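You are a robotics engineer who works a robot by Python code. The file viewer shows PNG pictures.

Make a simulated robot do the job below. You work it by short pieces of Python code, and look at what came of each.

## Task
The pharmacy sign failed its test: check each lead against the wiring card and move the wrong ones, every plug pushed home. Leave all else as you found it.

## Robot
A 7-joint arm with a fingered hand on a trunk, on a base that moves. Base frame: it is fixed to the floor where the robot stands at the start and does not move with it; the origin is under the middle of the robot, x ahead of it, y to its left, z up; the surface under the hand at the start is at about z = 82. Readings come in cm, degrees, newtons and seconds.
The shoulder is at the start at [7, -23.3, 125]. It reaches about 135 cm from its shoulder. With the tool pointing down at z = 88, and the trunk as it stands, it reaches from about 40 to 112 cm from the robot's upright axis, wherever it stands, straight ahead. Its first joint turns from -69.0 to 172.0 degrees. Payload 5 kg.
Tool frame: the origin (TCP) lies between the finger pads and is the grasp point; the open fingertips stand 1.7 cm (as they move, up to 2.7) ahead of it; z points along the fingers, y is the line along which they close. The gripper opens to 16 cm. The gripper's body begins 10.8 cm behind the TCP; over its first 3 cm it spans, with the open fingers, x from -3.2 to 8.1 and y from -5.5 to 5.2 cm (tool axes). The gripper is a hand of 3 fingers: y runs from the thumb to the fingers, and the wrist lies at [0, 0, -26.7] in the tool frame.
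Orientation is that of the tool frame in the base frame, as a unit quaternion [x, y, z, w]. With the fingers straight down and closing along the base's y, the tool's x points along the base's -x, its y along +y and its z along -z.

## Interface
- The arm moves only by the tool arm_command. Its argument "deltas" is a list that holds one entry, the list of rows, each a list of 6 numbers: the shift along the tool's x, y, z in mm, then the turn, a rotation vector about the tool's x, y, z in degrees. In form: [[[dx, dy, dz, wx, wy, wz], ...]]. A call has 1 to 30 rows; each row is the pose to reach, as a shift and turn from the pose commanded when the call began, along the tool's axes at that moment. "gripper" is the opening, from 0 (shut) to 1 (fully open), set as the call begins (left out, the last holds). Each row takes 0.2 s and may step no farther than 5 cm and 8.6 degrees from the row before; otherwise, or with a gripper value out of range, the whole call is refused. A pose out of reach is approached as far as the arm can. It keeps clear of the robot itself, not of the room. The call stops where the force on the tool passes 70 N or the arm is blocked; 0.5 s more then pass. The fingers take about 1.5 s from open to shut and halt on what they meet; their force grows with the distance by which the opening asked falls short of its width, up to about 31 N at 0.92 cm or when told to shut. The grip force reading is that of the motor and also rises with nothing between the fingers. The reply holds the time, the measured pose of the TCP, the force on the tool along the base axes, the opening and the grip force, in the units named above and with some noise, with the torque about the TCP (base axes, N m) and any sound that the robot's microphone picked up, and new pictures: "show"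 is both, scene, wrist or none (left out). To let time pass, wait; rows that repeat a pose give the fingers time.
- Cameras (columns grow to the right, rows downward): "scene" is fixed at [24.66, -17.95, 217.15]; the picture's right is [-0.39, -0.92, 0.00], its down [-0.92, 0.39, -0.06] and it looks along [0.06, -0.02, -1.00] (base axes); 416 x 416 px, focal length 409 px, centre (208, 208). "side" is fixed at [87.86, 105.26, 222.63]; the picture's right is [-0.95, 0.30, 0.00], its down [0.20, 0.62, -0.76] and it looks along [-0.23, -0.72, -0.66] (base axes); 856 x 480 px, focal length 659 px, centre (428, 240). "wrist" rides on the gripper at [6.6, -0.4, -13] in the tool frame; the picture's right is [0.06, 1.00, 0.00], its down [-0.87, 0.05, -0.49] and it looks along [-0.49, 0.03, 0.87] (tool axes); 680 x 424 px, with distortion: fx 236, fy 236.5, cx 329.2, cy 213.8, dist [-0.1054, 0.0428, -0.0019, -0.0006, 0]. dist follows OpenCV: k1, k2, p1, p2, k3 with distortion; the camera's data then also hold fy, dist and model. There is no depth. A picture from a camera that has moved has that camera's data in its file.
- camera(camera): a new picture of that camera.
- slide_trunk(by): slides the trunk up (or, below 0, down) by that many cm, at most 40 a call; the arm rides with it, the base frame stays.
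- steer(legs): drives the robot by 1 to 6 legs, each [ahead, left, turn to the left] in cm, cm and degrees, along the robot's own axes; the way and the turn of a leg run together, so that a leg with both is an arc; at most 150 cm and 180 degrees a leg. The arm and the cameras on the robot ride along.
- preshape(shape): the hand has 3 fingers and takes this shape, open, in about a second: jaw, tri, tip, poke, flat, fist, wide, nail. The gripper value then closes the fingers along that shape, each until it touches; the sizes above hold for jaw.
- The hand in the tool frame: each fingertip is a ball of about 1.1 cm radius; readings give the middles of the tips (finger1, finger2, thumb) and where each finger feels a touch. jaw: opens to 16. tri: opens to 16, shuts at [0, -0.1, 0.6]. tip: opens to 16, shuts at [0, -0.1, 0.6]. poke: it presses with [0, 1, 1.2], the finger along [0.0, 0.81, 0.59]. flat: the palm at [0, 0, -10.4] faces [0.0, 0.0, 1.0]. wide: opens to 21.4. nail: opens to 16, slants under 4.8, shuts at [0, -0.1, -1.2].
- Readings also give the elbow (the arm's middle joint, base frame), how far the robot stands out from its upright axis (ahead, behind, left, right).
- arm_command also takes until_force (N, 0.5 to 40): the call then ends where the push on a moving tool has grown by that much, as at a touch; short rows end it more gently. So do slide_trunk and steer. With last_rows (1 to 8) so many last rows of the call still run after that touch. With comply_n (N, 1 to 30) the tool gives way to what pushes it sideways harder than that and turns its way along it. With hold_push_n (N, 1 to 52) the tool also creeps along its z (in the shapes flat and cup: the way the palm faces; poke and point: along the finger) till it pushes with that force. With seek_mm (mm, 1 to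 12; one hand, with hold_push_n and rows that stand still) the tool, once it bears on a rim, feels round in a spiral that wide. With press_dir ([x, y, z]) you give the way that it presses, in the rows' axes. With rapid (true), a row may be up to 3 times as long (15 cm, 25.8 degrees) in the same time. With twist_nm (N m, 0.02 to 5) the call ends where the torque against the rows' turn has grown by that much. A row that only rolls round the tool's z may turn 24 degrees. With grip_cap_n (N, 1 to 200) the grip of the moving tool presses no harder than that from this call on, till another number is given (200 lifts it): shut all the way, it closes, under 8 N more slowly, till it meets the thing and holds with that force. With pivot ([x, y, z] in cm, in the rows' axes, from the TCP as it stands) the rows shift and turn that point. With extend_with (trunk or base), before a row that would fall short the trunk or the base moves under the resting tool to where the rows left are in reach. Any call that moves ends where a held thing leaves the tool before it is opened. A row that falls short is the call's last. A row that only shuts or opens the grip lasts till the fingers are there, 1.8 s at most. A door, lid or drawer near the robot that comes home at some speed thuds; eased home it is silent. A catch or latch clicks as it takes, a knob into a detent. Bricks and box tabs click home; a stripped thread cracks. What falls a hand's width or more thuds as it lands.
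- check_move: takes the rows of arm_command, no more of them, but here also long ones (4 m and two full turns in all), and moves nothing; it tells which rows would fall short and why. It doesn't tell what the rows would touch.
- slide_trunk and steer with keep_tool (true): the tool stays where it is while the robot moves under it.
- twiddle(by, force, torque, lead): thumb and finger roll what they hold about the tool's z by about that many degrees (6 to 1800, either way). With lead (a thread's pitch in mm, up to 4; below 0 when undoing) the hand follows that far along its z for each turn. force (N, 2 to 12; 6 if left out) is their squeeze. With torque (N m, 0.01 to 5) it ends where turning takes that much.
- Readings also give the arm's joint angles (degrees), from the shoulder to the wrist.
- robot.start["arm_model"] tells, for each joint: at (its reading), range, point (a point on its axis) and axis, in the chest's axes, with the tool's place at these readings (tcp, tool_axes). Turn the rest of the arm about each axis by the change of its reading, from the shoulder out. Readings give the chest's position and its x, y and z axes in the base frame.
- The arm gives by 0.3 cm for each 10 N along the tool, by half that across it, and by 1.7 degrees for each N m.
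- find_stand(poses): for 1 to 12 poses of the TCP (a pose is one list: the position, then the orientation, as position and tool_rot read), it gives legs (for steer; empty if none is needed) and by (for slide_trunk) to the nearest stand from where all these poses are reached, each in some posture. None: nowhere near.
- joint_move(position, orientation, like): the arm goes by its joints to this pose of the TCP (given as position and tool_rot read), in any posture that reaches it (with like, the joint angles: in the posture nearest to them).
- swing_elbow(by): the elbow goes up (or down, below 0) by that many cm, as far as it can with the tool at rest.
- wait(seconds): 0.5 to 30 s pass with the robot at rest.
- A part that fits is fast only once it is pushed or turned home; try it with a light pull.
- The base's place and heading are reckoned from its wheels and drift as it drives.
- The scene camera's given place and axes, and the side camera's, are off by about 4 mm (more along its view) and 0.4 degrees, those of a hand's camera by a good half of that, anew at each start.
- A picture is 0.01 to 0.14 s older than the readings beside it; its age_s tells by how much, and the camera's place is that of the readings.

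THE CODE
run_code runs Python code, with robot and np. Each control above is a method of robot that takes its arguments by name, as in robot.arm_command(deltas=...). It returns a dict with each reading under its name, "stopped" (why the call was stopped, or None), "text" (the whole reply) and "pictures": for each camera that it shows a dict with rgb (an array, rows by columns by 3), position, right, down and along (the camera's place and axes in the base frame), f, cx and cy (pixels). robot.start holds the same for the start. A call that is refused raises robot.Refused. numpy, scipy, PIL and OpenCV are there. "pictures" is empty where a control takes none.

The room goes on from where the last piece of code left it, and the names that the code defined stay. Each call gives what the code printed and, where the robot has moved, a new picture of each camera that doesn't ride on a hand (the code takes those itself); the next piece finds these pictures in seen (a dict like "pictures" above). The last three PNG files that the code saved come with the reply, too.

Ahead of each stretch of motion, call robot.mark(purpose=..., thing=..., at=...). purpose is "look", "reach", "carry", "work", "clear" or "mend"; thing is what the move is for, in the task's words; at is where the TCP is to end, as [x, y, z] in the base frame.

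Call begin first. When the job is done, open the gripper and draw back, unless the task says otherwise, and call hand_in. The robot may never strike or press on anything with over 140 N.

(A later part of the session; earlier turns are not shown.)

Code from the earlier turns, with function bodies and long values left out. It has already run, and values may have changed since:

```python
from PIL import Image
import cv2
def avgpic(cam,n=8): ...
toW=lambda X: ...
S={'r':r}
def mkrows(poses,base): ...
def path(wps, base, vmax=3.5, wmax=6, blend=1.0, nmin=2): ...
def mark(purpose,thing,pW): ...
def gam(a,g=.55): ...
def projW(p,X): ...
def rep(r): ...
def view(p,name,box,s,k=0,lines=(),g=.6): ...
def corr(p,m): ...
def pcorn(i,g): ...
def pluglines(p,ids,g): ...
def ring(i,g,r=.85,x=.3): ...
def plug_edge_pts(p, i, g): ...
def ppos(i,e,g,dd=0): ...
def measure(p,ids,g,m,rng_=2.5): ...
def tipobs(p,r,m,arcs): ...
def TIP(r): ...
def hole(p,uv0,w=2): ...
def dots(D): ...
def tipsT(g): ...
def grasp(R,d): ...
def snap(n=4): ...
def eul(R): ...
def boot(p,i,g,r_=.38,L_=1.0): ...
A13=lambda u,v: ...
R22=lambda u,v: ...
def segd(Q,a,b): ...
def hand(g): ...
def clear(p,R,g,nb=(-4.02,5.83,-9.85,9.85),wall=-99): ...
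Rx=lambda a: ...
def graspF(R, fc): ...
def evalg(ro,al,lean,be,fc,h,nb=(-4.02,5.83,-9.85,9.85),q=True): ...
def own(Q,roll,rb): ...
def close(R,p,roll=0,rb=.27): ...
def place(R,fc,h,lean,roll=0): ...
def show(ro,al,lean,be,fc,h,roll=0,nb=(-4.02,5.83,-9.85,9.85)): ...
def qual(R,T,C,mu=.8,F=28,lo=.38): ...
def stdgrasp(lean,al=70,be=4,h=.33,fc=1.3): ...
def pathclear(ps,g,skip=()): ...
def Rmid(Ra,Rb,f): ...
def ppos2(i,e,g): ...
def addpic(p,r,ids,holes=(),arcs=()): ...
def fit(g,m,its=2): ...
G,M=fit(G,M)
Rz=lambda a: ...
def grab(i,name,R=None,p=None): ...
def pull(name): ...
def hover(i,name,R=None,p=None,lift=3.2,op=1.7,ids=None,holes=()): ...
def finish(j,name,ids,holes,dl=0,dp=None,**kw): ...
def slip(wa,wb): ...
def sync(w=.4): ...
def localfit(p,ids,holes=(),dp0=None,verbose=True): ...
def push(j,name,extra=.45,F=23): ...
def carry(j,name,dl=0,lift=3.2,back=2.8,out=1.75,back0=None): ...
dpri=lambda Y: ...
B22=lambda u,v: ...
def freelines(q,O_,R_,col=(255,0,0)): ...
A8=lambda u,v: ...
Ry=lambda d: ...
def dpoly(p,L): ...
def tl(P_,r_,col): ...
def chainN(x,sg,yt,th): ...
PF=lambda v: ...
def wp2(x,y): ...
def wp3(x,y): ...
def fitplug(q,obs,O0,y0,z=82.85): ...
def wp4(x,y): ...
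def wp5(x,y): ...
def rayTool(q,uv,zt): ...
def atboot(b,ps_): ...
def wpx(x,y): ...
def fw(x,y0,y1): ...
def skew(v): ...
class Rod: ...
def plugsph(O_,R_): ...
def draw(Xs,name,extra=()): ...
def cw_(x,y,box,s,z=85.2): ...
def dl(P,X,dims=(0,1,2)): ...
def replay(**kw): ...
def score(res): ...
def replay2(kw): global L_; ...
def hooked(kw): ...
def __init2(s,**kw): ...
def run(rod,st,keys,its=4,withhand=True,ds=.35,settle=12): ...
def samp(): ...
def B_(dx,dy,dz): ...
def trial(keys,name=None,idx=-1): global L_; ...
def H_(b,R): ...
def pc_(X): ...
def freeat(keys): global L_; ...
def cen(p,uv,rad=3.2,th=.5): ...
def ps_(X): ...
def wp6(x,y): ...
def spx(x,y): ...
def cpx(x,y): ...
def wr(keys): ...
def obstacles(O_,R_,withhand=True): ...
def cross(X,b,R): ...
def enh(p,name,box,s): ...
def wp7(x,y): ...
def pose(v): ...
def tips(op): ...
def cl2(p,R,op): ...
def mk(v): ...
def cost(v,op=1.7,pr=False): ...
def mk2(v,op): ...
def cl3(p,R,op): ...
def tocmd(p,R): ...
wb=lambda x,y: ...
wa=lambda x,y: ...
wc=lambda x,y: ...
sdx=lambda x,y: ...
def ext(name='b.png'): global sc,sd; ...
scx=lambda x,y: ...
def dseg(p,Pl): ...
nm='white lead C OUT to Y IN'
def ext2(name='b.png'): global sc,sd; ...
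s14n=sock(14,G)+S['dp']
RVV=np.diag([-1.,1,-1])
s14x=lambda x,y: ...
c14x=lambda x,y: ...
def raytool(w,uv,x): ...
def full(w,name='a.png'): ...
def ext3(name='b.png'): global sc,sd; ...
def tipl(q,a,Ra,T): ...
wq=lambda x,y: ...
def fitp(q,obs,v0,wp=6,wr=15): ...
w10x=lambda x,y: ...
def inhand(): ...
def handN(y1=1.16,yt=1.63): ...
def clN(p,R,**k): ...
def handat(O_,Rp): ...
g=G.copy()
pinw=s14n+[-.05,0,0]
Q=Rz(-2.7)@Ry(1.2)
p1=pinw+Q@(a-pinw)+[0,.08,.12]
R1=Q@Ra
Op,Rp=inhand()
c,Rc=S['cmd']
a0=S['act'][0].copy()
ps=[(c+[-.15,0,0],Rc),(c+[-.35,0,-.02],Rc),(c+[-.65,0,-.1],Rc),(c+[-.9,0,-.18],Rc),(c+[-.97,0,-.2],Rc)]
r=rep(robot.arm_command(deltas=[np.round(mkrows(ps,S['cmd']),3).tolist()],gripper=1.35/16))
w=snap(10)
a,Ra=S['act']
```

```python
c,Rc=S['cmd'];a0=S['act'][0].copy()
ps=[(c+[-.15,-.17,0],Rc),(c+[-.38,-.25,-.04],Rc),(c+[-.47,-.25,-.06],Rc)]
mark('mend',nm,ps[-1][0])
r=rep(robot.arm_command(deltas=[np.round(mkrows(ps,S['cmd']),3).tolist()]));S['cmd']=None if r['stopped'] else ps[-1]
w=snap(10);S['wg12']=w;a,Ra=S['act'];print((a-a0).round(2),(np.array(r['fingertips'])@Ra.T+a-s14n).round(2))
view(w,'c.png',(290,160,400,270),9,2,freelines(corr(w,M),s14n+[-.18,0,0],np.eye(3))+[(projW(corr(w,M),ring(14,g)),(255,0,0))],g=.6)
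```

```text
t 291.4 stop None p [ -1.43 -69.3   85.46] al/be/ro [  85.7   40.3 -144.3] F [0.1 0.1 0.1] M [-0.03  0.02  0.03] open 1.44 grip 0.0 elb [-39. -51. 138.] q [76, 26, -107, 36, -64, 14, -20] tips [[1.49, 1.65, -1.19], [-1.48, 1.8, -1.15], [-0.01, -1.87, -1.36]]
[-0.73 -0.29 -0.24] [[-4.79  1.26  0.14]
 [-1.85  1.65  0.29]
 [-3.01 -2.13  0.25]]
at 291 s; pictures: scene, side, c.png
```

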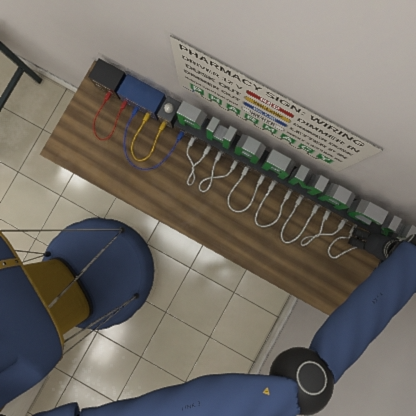

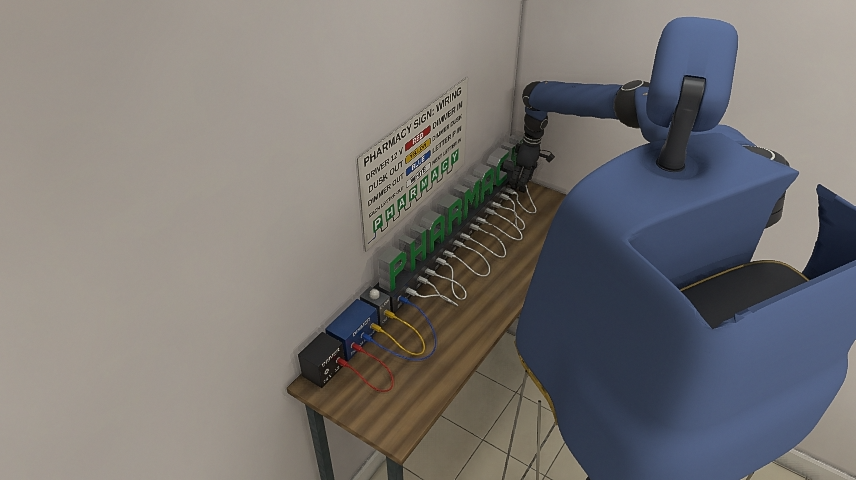

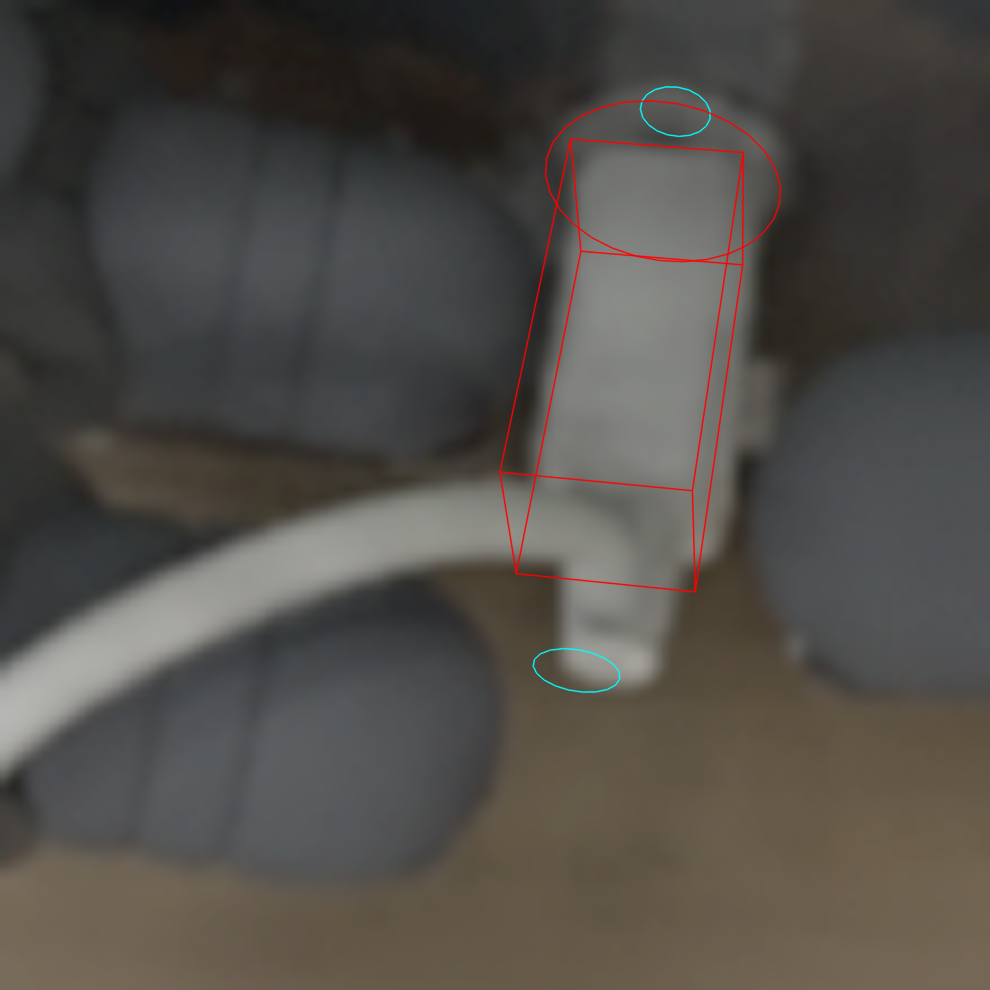

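```python
c,Rc=S['cmd']
mark('work',nm,c+[.5,0,0])
ps=[(c+[.2,0,0],Rc)]*3
r=rep(robot.arm_command(deltas=[np.round(mkrows(ps,S['cmd']),3).tolist()],gripper=0,grip_cap_n=22));S['cmd']=None if r['stopped'] else ps[-1]
w=snap(10);S['wg13']=w;a,Ra=S['act'];print((np.array(r['fingertips'])@Ra.T+a-s14n).round(2))
view(w,'c.png',(290,160,400,270),9,2,[],g=.6)
```

```text
t 292.5 stop None p [ -1.15 -69.18  85.56] al/be/ro [  85.7   38.9 -145.9] F [-1.7  0.6  0.3] M [ 0.02 -0.04  0.03] open 0.6 grip 15.8 elb [-39. -51. 138.] q [76, 26, -107, 36, -64, 14, -20] tips [[1.59, 1.06, -1.19], [-1.43, 1.36, -1.26], [0.02, -1.52, -1.35]]
   > mean force: [0.03, 1.13, 0.56]
   > touch: [[1.0, 0.42, -1.14], [-1.47, 0.64, -1.24], [-0.09, -0.54, -1.26]]
[[-4.77  0.84  0.03]
 [-1.8   1.38  0.3 ]
 [-3.   -1.61  0.18]]
at 292 s; pictures: scene, side, c.png
```

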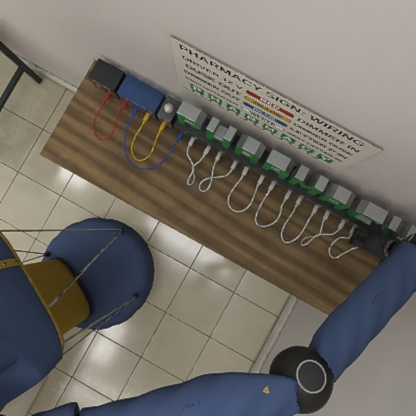

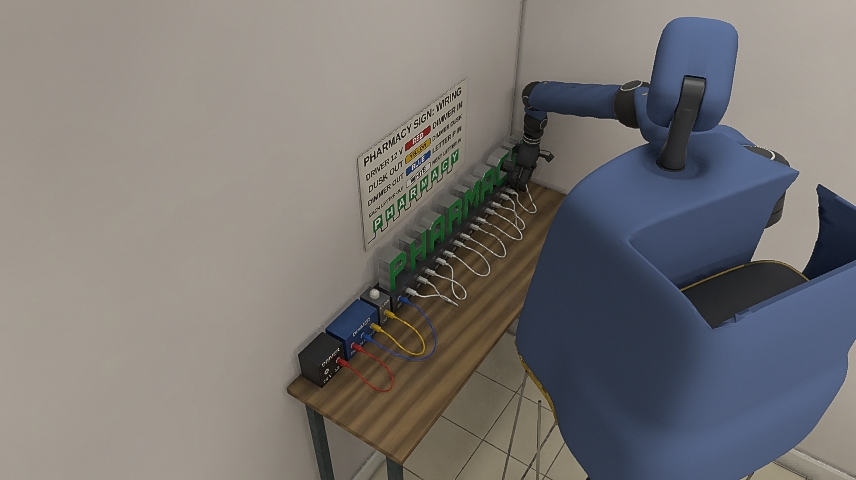

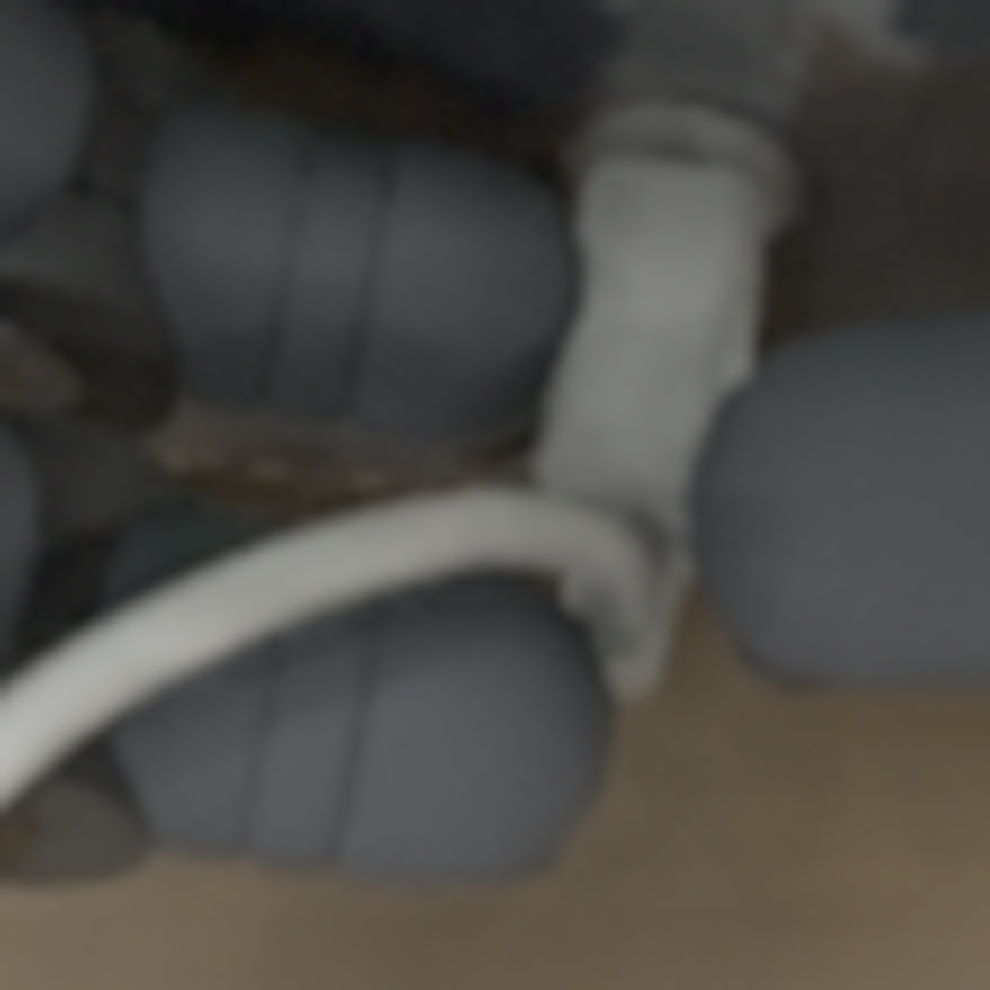

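```python
c,Rc=S['cmd']
ps=[(c+[x,.15*x,0],Rc) for x in (.15,.33,.51,.69,.87,1.05)]
r=rep(robot.arm_command(deltas=[np.round(mkrows(ps,S['cmd']),3).tolist()],until_force=24));S['cmd']=None if r['stopped'] else ps[-1]
w=snap(10);S['wg14']=w;a,Ra=S['act'];print((np.array(r['fingertips'])@Ra.T+a-s14n).round(2))
view(w,'c.png',(290,160,400,270),9,2,[],g=.6)
Image.fromarray(np.hstack([enh(S['wg13'],'',(295,175,355,270),10),enh(w,'',(295,175,355,270),10)])).save('a.png')
```

```text
t 294.5 stop stopped in row 6: the force on the tool changed by as much as was asked; the commanded pose now lies on the row's line, as far along as the tool got p [ -1.07 -69.23  85.46] al/be/ro [  85.7   38.9 -145.9] F [-11.    5.1   0.6] M [-0.01 -0.07  0.07] open 0.41 grip 21.5 elb [-39. -51. 138.] q [76, 25, -107, 34, -64, 14, -20] tips [[1.59, 1.06, -1.19], [-1.43, 1.36, -1.26], [-0.05, -1.39, -1.35]]
   > touch: [[1.12, 0.35, -1.14], [-1.49, 0.61, -1.2], [-0.09, -0.58, -1.29]]
   > heard: snap
   > stopped in row 6: the force on the tool changed by as much as was asked; the commanded pose now lies on the row's line, as far along as the tool got
[[-4.6   0.71  0.14]
 [-1.63  1.25  0.41]
 [-2.77 -1.6   0.3 ]]
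at 294 s; pictures: scene, side, c.png, a.png
```

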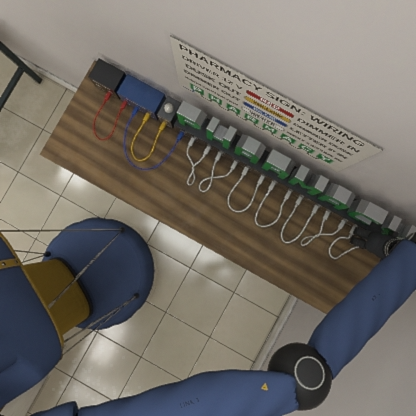

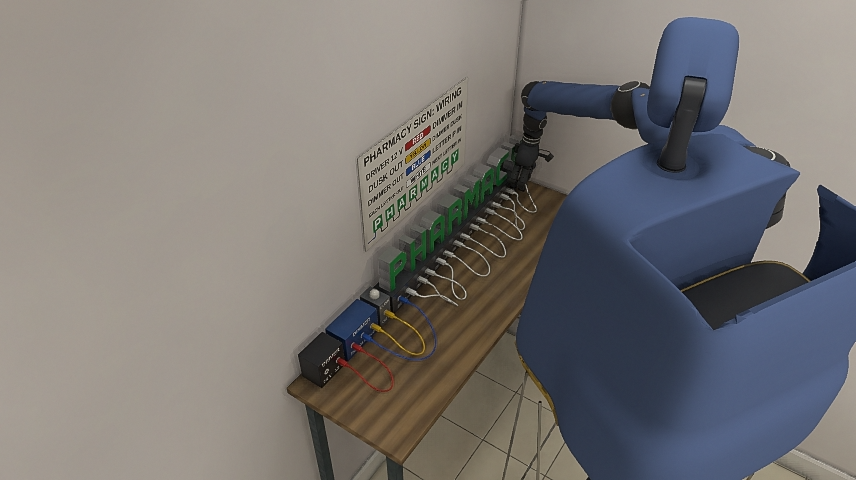

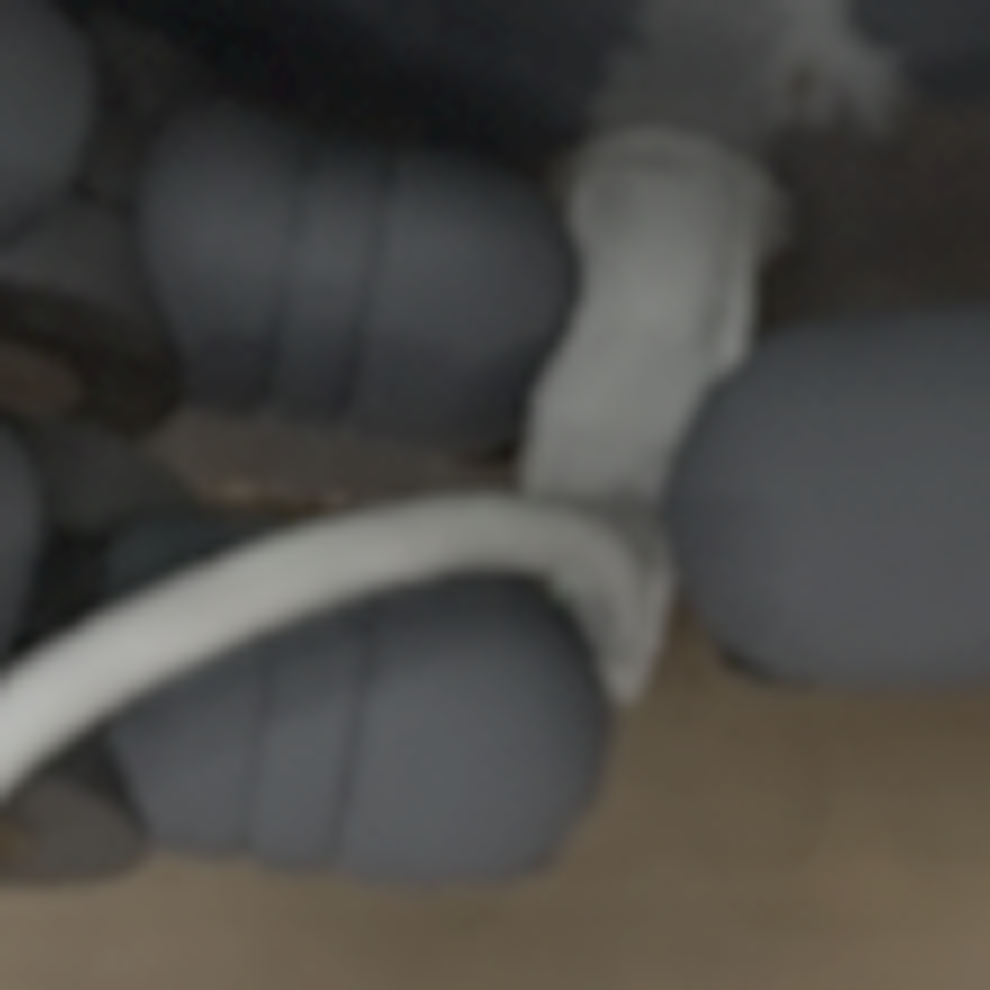

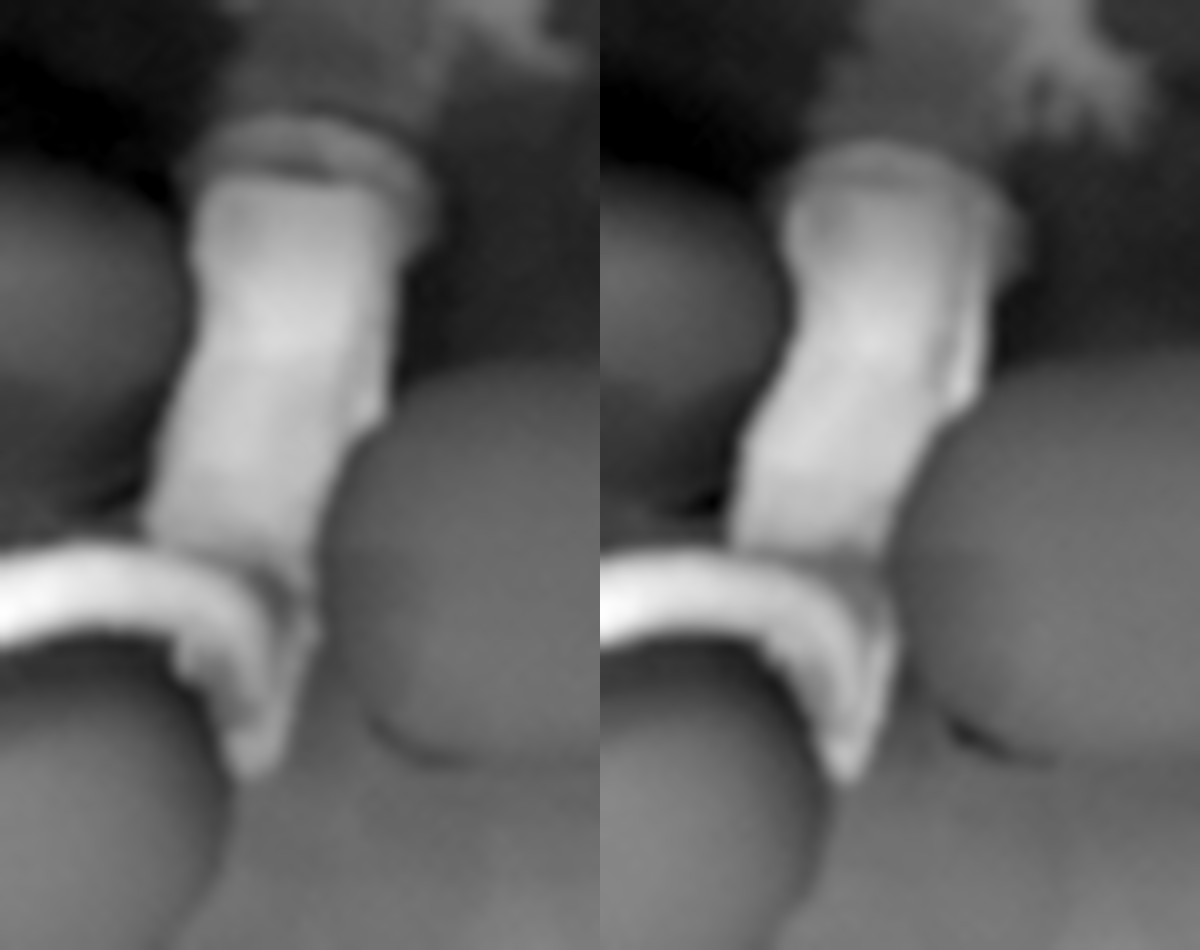

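```python
a,Ra=S['act'];S['cmd']=(a.copy(),Ra.copy());c,Rc=S['cmd']
mark('clear',nm,c+[-2.5,2.5,6])
ps=[(c+d,Rc) for d in np.array([[-.2,0,0],[-.4,-.05,.15],[-.55,-.05,.8],[-.75,0,1.6],[-.95,.15,2.4]])]
print(np.min([clN(p,R,y1=1.85,yt=1.95) for p,R in ps[1:]],0).round(2))
r=rep(robot.arm_command(deltas=[np.round(mkrows(ps,S['cmd']),3).tolist()],gripper=1.5/16,grip_cap_n=200));S['cmd']=None if r['stopped'] else ps[-1]
w=snap(6);view(w,'c.png',(250,110,480,270),5,2,[],g=.6)
if not r['stopped'] and np.linalg.norm(r['contact_force'])<3:
    c,Rc=S['cmd']
    ps=[(c+d,Rc) for d in np.array([[-.15,.5,.8],[-.3,1.2,1.7],[-.45,1.9,2.5],[-.6,2.4,3.1],[-.7,2.6,3.5]])]
    r=rep(robot.arm_command(deltas=[np.round(mkrows(ps,S['cmd']),3).tolist()],gripper=9/16));S['cmd']=None if r['stopped'] else ps[-1]
    w=snap(8);full(w)
    ext()
```

```text
[3.5  0.95 0.23 0.84 0.54 0.54]
t 295.9 stop None p [ -1.75 -69.    87.93] al/be/ro [  85.8   37.6 -147.1] F [ 0.5  0.3 -1.7] M [-0.   -0.02  0.01] open 1.52 grip 0.0 elb [-41. -53. 140.] q [78, 28, -105, 41, -65, 12, -18] tips [[1.53, 1.89, -1.12], [-1.44, 1.75, -1.13], [0.0, -2.01, -1.34]]
t 297.6 stop None p [ -2.56 -66.46  91.42] al/be/ro [  85.8   40.6 -144. ] F [-0.3  0.4 -0.2] M [-0.    0.01  0.01] open 9.04 grip 0.0 elb [-44. -55. 142.] q [80, 33, -103, 52, -67, 7, -13] tips [[1.52, 5.65, 0.55], [-1.55, 5.51, 0.66], [-0.03, -5.54, 0.5]]
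at 298 s; pictures: scene, side, c.png, a.png, b.png
```

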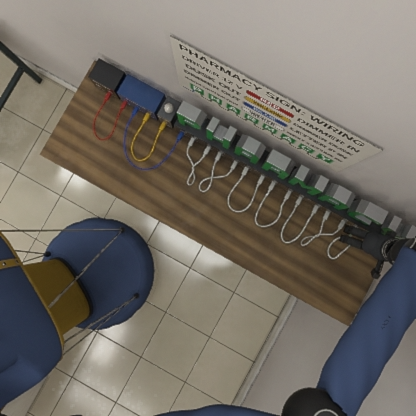

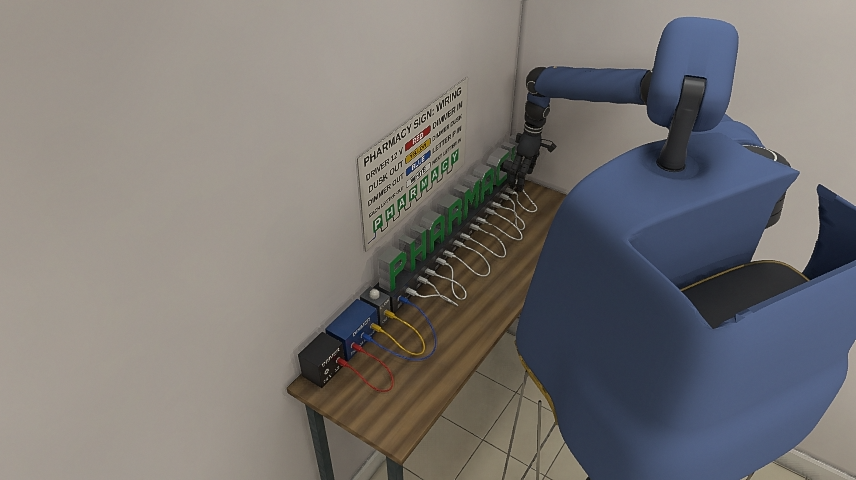

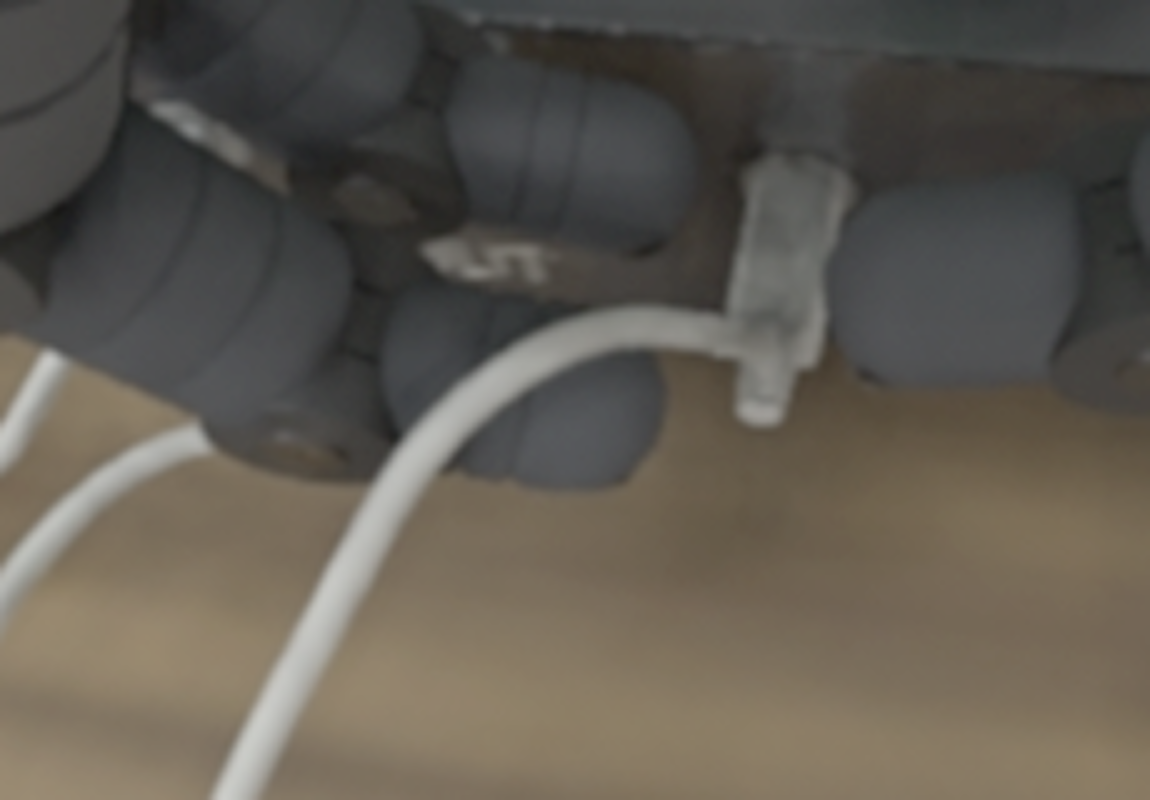

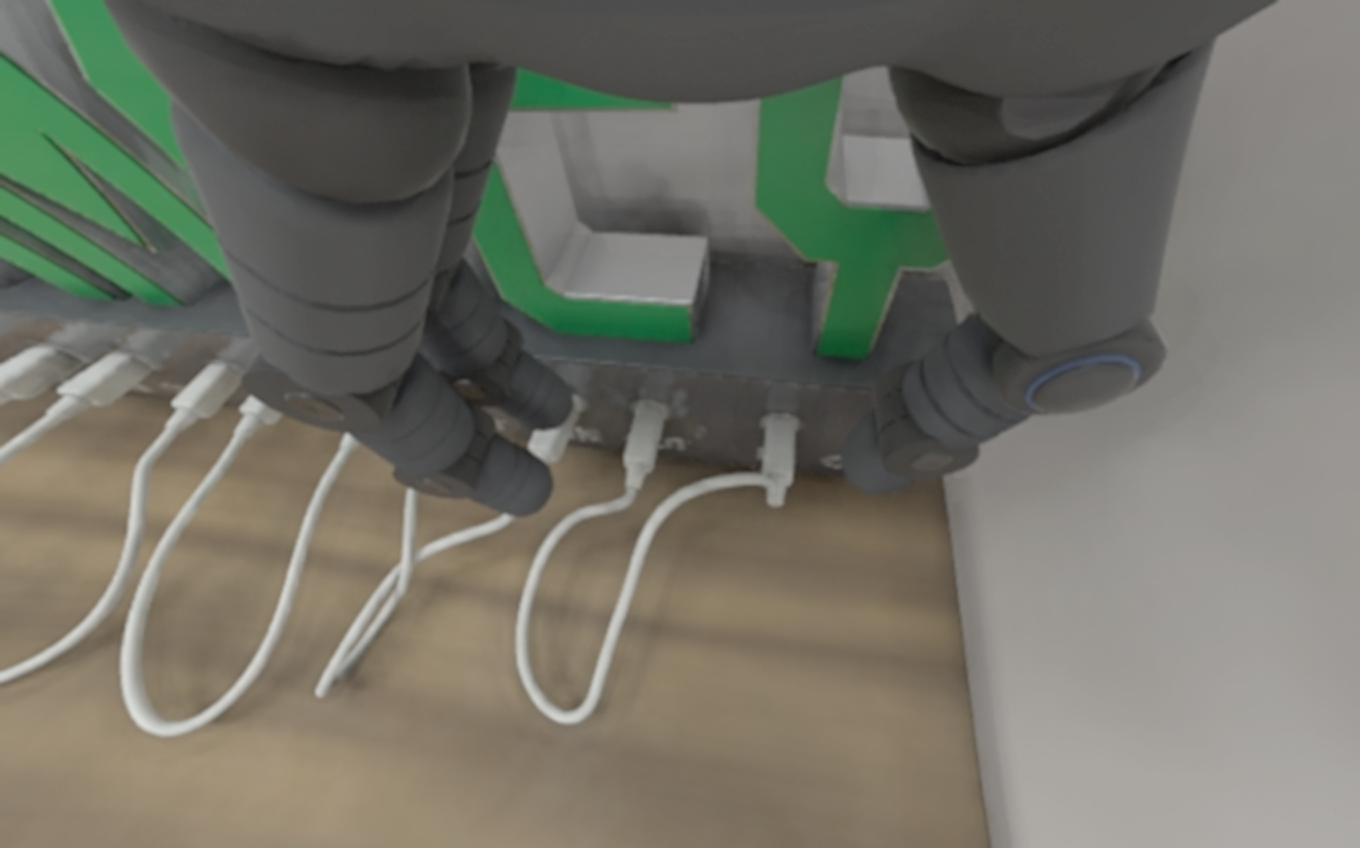

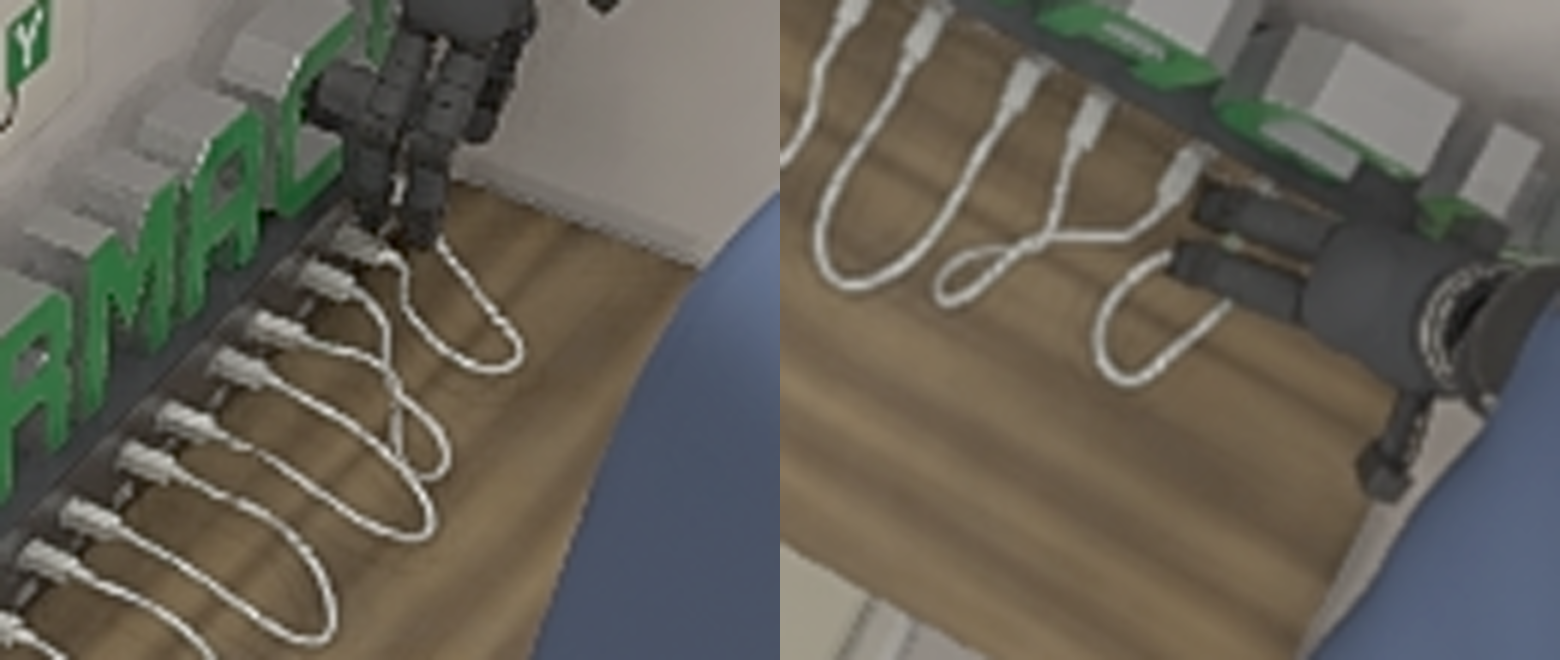

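```python
w=snap(12);S['wfin0']=w
view(w,'c.png',(270,160,420,240),9,2,[],g=.7)
c,Rc=S['cmd']
RF=Ry(-35)@RVV
wps=[(c+[-3,1.5,3],Rc),(np.array([-13,-56,99.]),Ry(-22)@RVV),(np.array([-17,-46,101.]),RF)]
ps=path(wps,S['cmd'],3.2,6,4.)
print([p.round(1).tolist() for p,R in ps])
rows=np.round(mkrows(ps,S['cmd']),3).tolist();print(robot.check_move(deltas=[rows])['text'])
print(toW(np.array([26.48,41.02,0])),toW(np.array(S['r']['chest position'])))
```

```text
[[-3.8, -66.0, 92.4], [-5.0, -65.3, 93.6], [-6.5, -64.0, 94.8], [-8.0, -62.2, 95.8], [-9.6, -60.2, 96.8], [-11.3, -58.1, 97.9], [-12.8, -55.9, 98.8], [-14.0, -53.5, 99.5], [-14.9, -51.1, 100.0], [-15.8, -49.1, 100.4], [-16.5, -47.4, 100.7], [-17.0, -46.0, 101.0]]
every row is in reach
fingertips at the last pose, as now bent (base frame): [[14.0, -32.9, 99.7], [15.4, -34.9, 101.3], [5.9, -40.7, 100.6]]
[-67.36233273  15.59077729   0.        ] [-66.69053919  14.76422213 151.1       ]
at 298 s; pictures: scene, side, c.png
```

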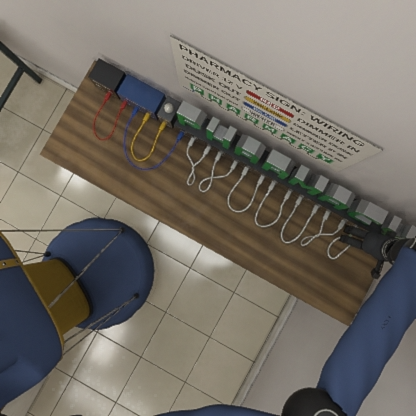

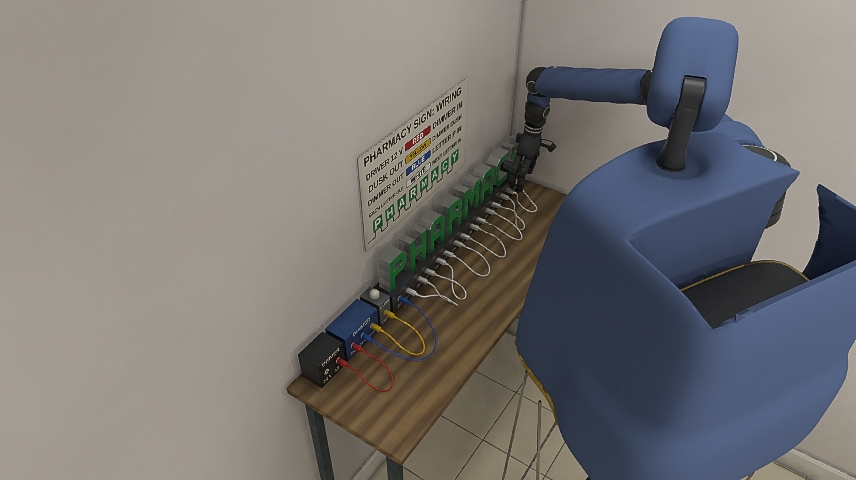

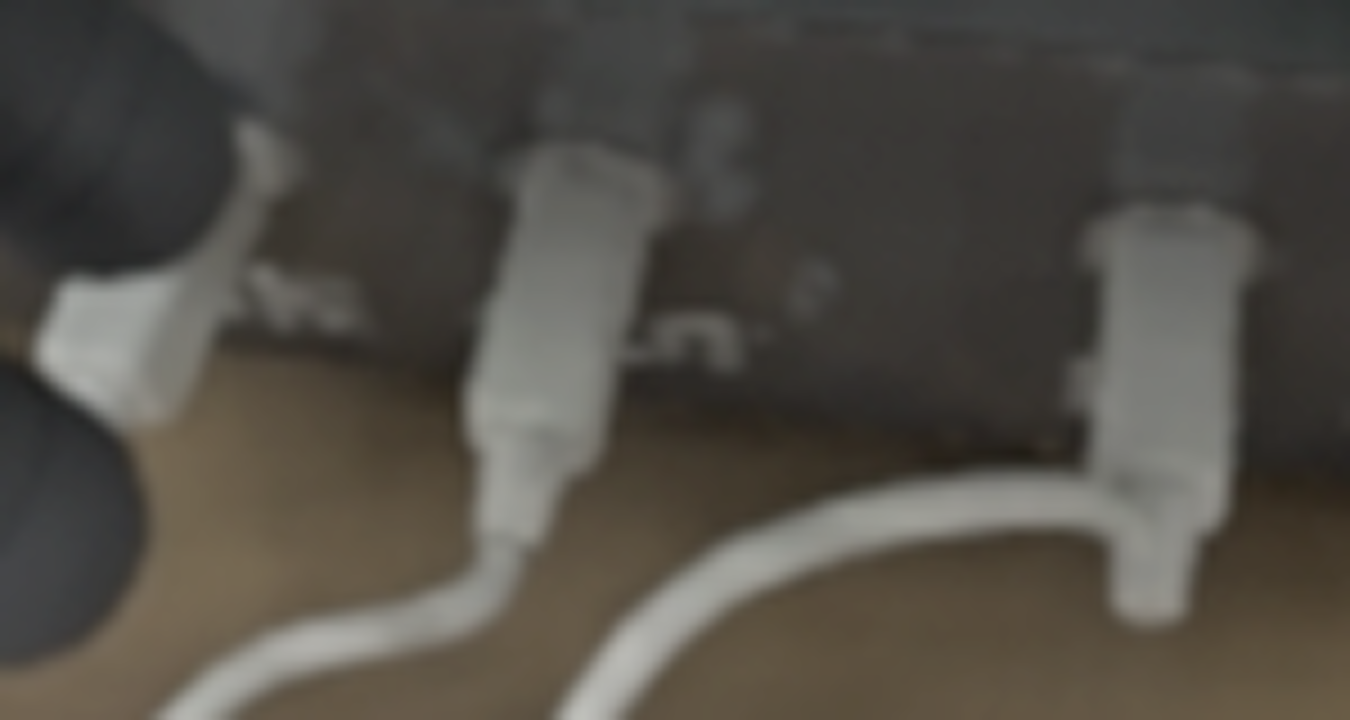

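```python
mark('clear',nm,ps[-1][0])
r=rep(robot.arm_command(deltas=[rows],gripper=1));S['cmd']=None if r['stopped'] else ps[-1]
w=snap(12);S['wfin1']=w;full(w)
sd=avgpic('side',24);sc=avgpic('scene',24)
Image.fromarray(cv2.resize(gam(sc['rgb'][50:280,75:400],.8),None,fx=4.5,fy=4.5,interpolation=cv2.INTER_LANCZOS4)).save('b.png')
Image.fromarray(cv2.resize(gam(sd['rgb'][70:410,285:570],.8),None,fx=4,fy=4,interpolation=cv2.INTER_LANCZOS4)).save('c.png')
```

```text
t 300.6 stop None p [-16.41 -45.79 101.18] al/be/ro [ 55.2  -0.7 179.8] F [ 0.1 -0.6 -0.5] M [-0.02 -0.02 -0.02] open 16.01 grip 0.1 elb [-74. -63. 143.] q [73, 65, -95, 118, -39, -26, 9] tips [[1.49, 9.13, 0.76], [-1.5, 8.96, 0.67], [0.05, -9.21, 0.55]]
at 301 s; pictures: scene, side, a.png, b.png, c.png
```

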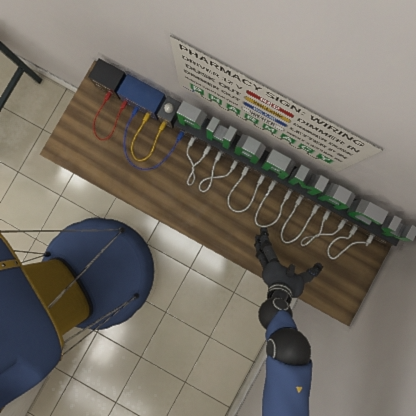

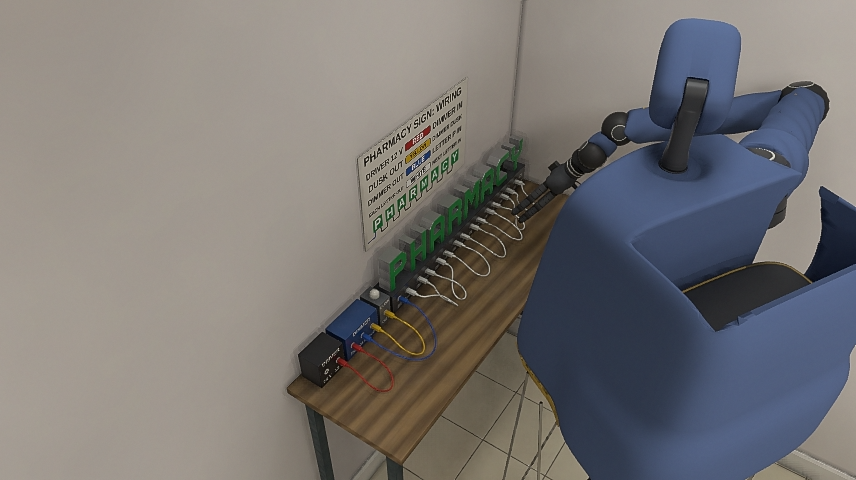

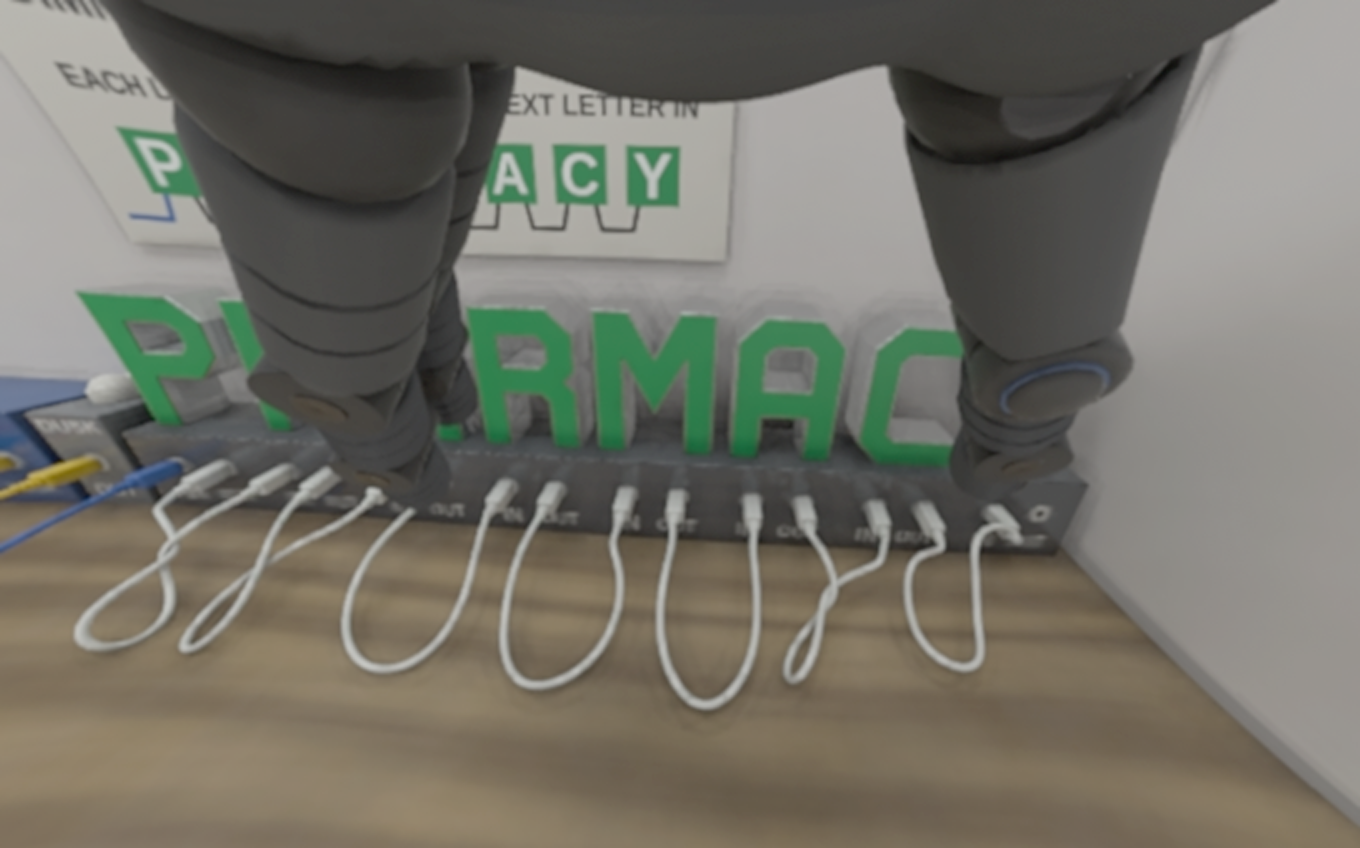

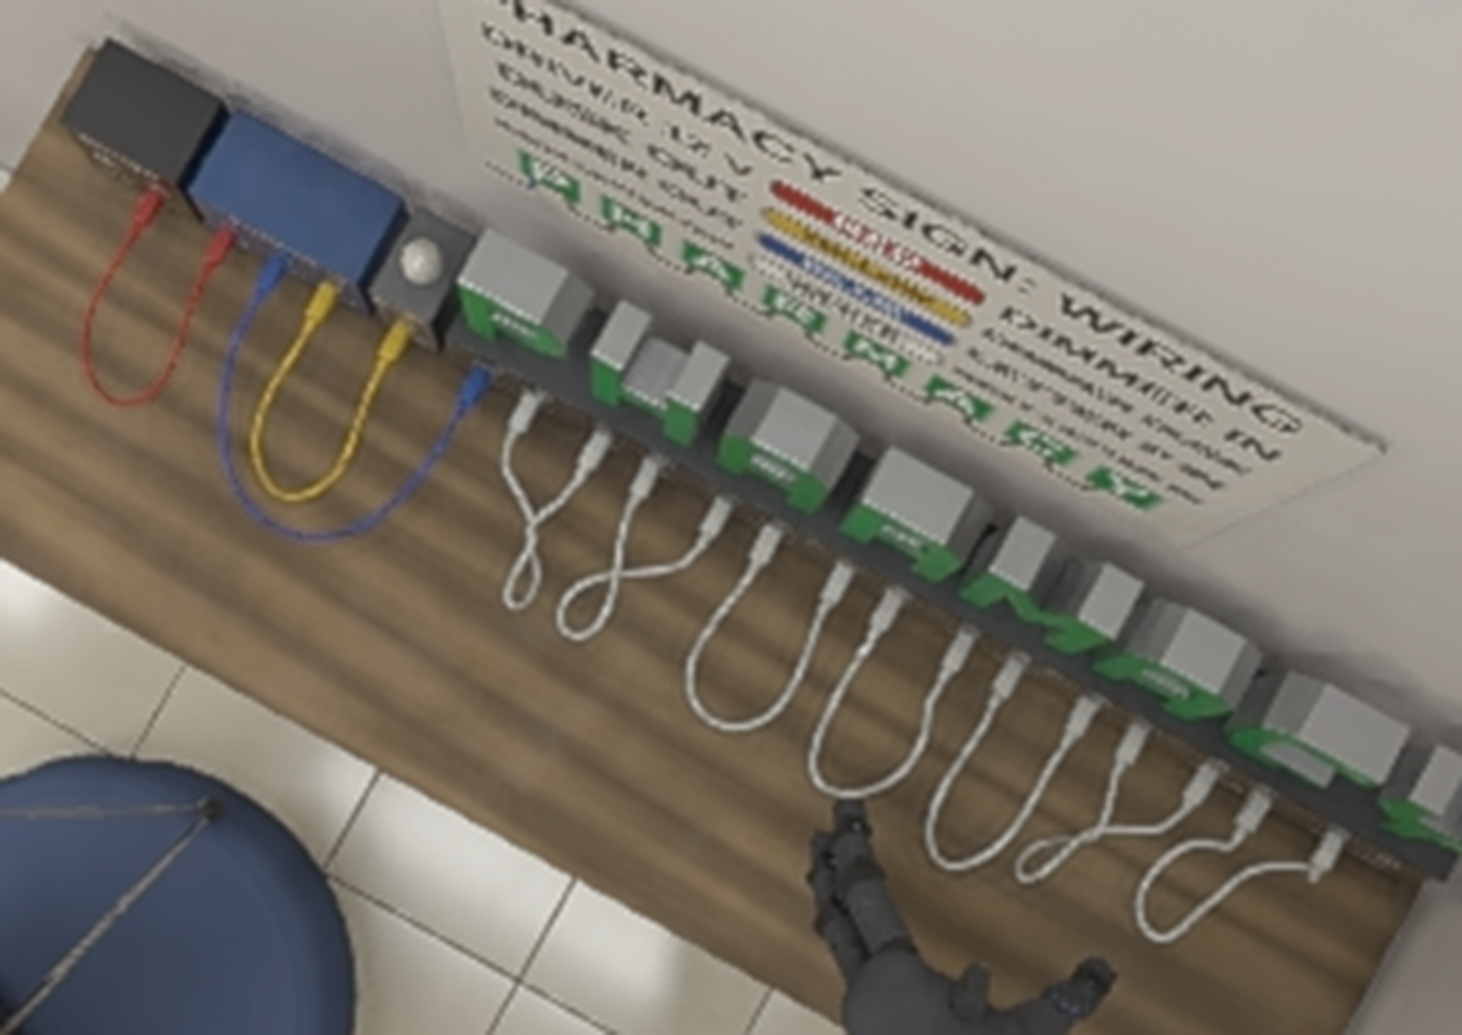

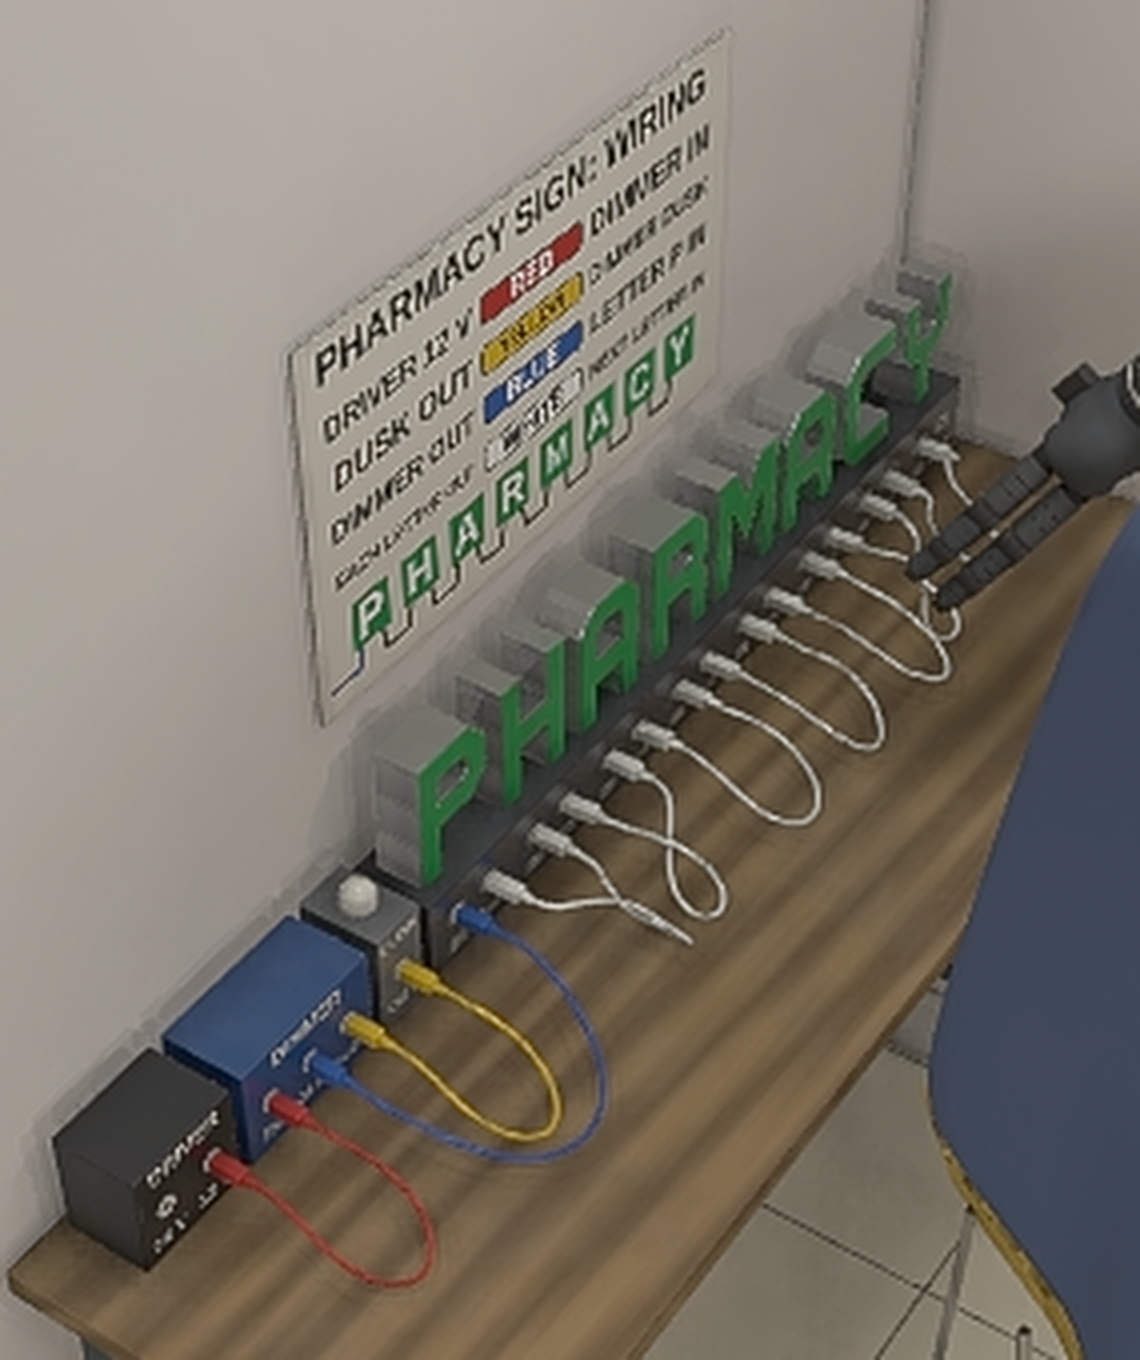

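```python
def rectW(p,z,X0,X1,Y0,Y1,s):
    Y,X=np.meshgrid(np.linspace(Y1,Y0,int((Y1-Y0)*s)),np.linspace(X1,X0,int((X1-X0)*s)))
    uv=projW(p,np.c_[X.ravel(),Y.ravel(),np.full(X.size,z)]).astype(np.float32)
    return cv2.remap(gam(p['rgb'],.75),uv[:,0].reshape(X.shape),uv[:,1].reshape(X.shape),cv2.INTER_CUBIC)
rows_=[]
for p in (sc,sd):
    for Y0,Y1 in ((-20,35),(-75,-20)):
        im=rectW(p,86.5,-6,5,Y0,Y1,26).copy();rows_.append(im)
Image.fromarray(np.vstack([rows_[0],rows_[2],rows_[1],rows_[3]])).save('a.png')
Image.fromarray(cv2.resize(gam(sd['rgb'][280:392,310:425],.75),None,fx=10,fy=10,interpolation=cv2.INTER_LANCZOS4)).save('b.png')
w=S['wfin1'];A=cv2.resize(np.rot90(gam(w['rgb'][140:215,140:420],.7),2),None,fx=5,fy=5,interpolation=cv2.INTER_CUBIC);B=cv2.resize(np.rot90(gam(w['rgb'][150:225,400:680],.7),2),None,fx=5,fy=5,interpolation=cv2.INTER_CUBIC)
Image.fromarray(np.vstack([B,A])).save('c.png')
```

```text
at 301 s; pictures: a.png, b.png, c.png
```

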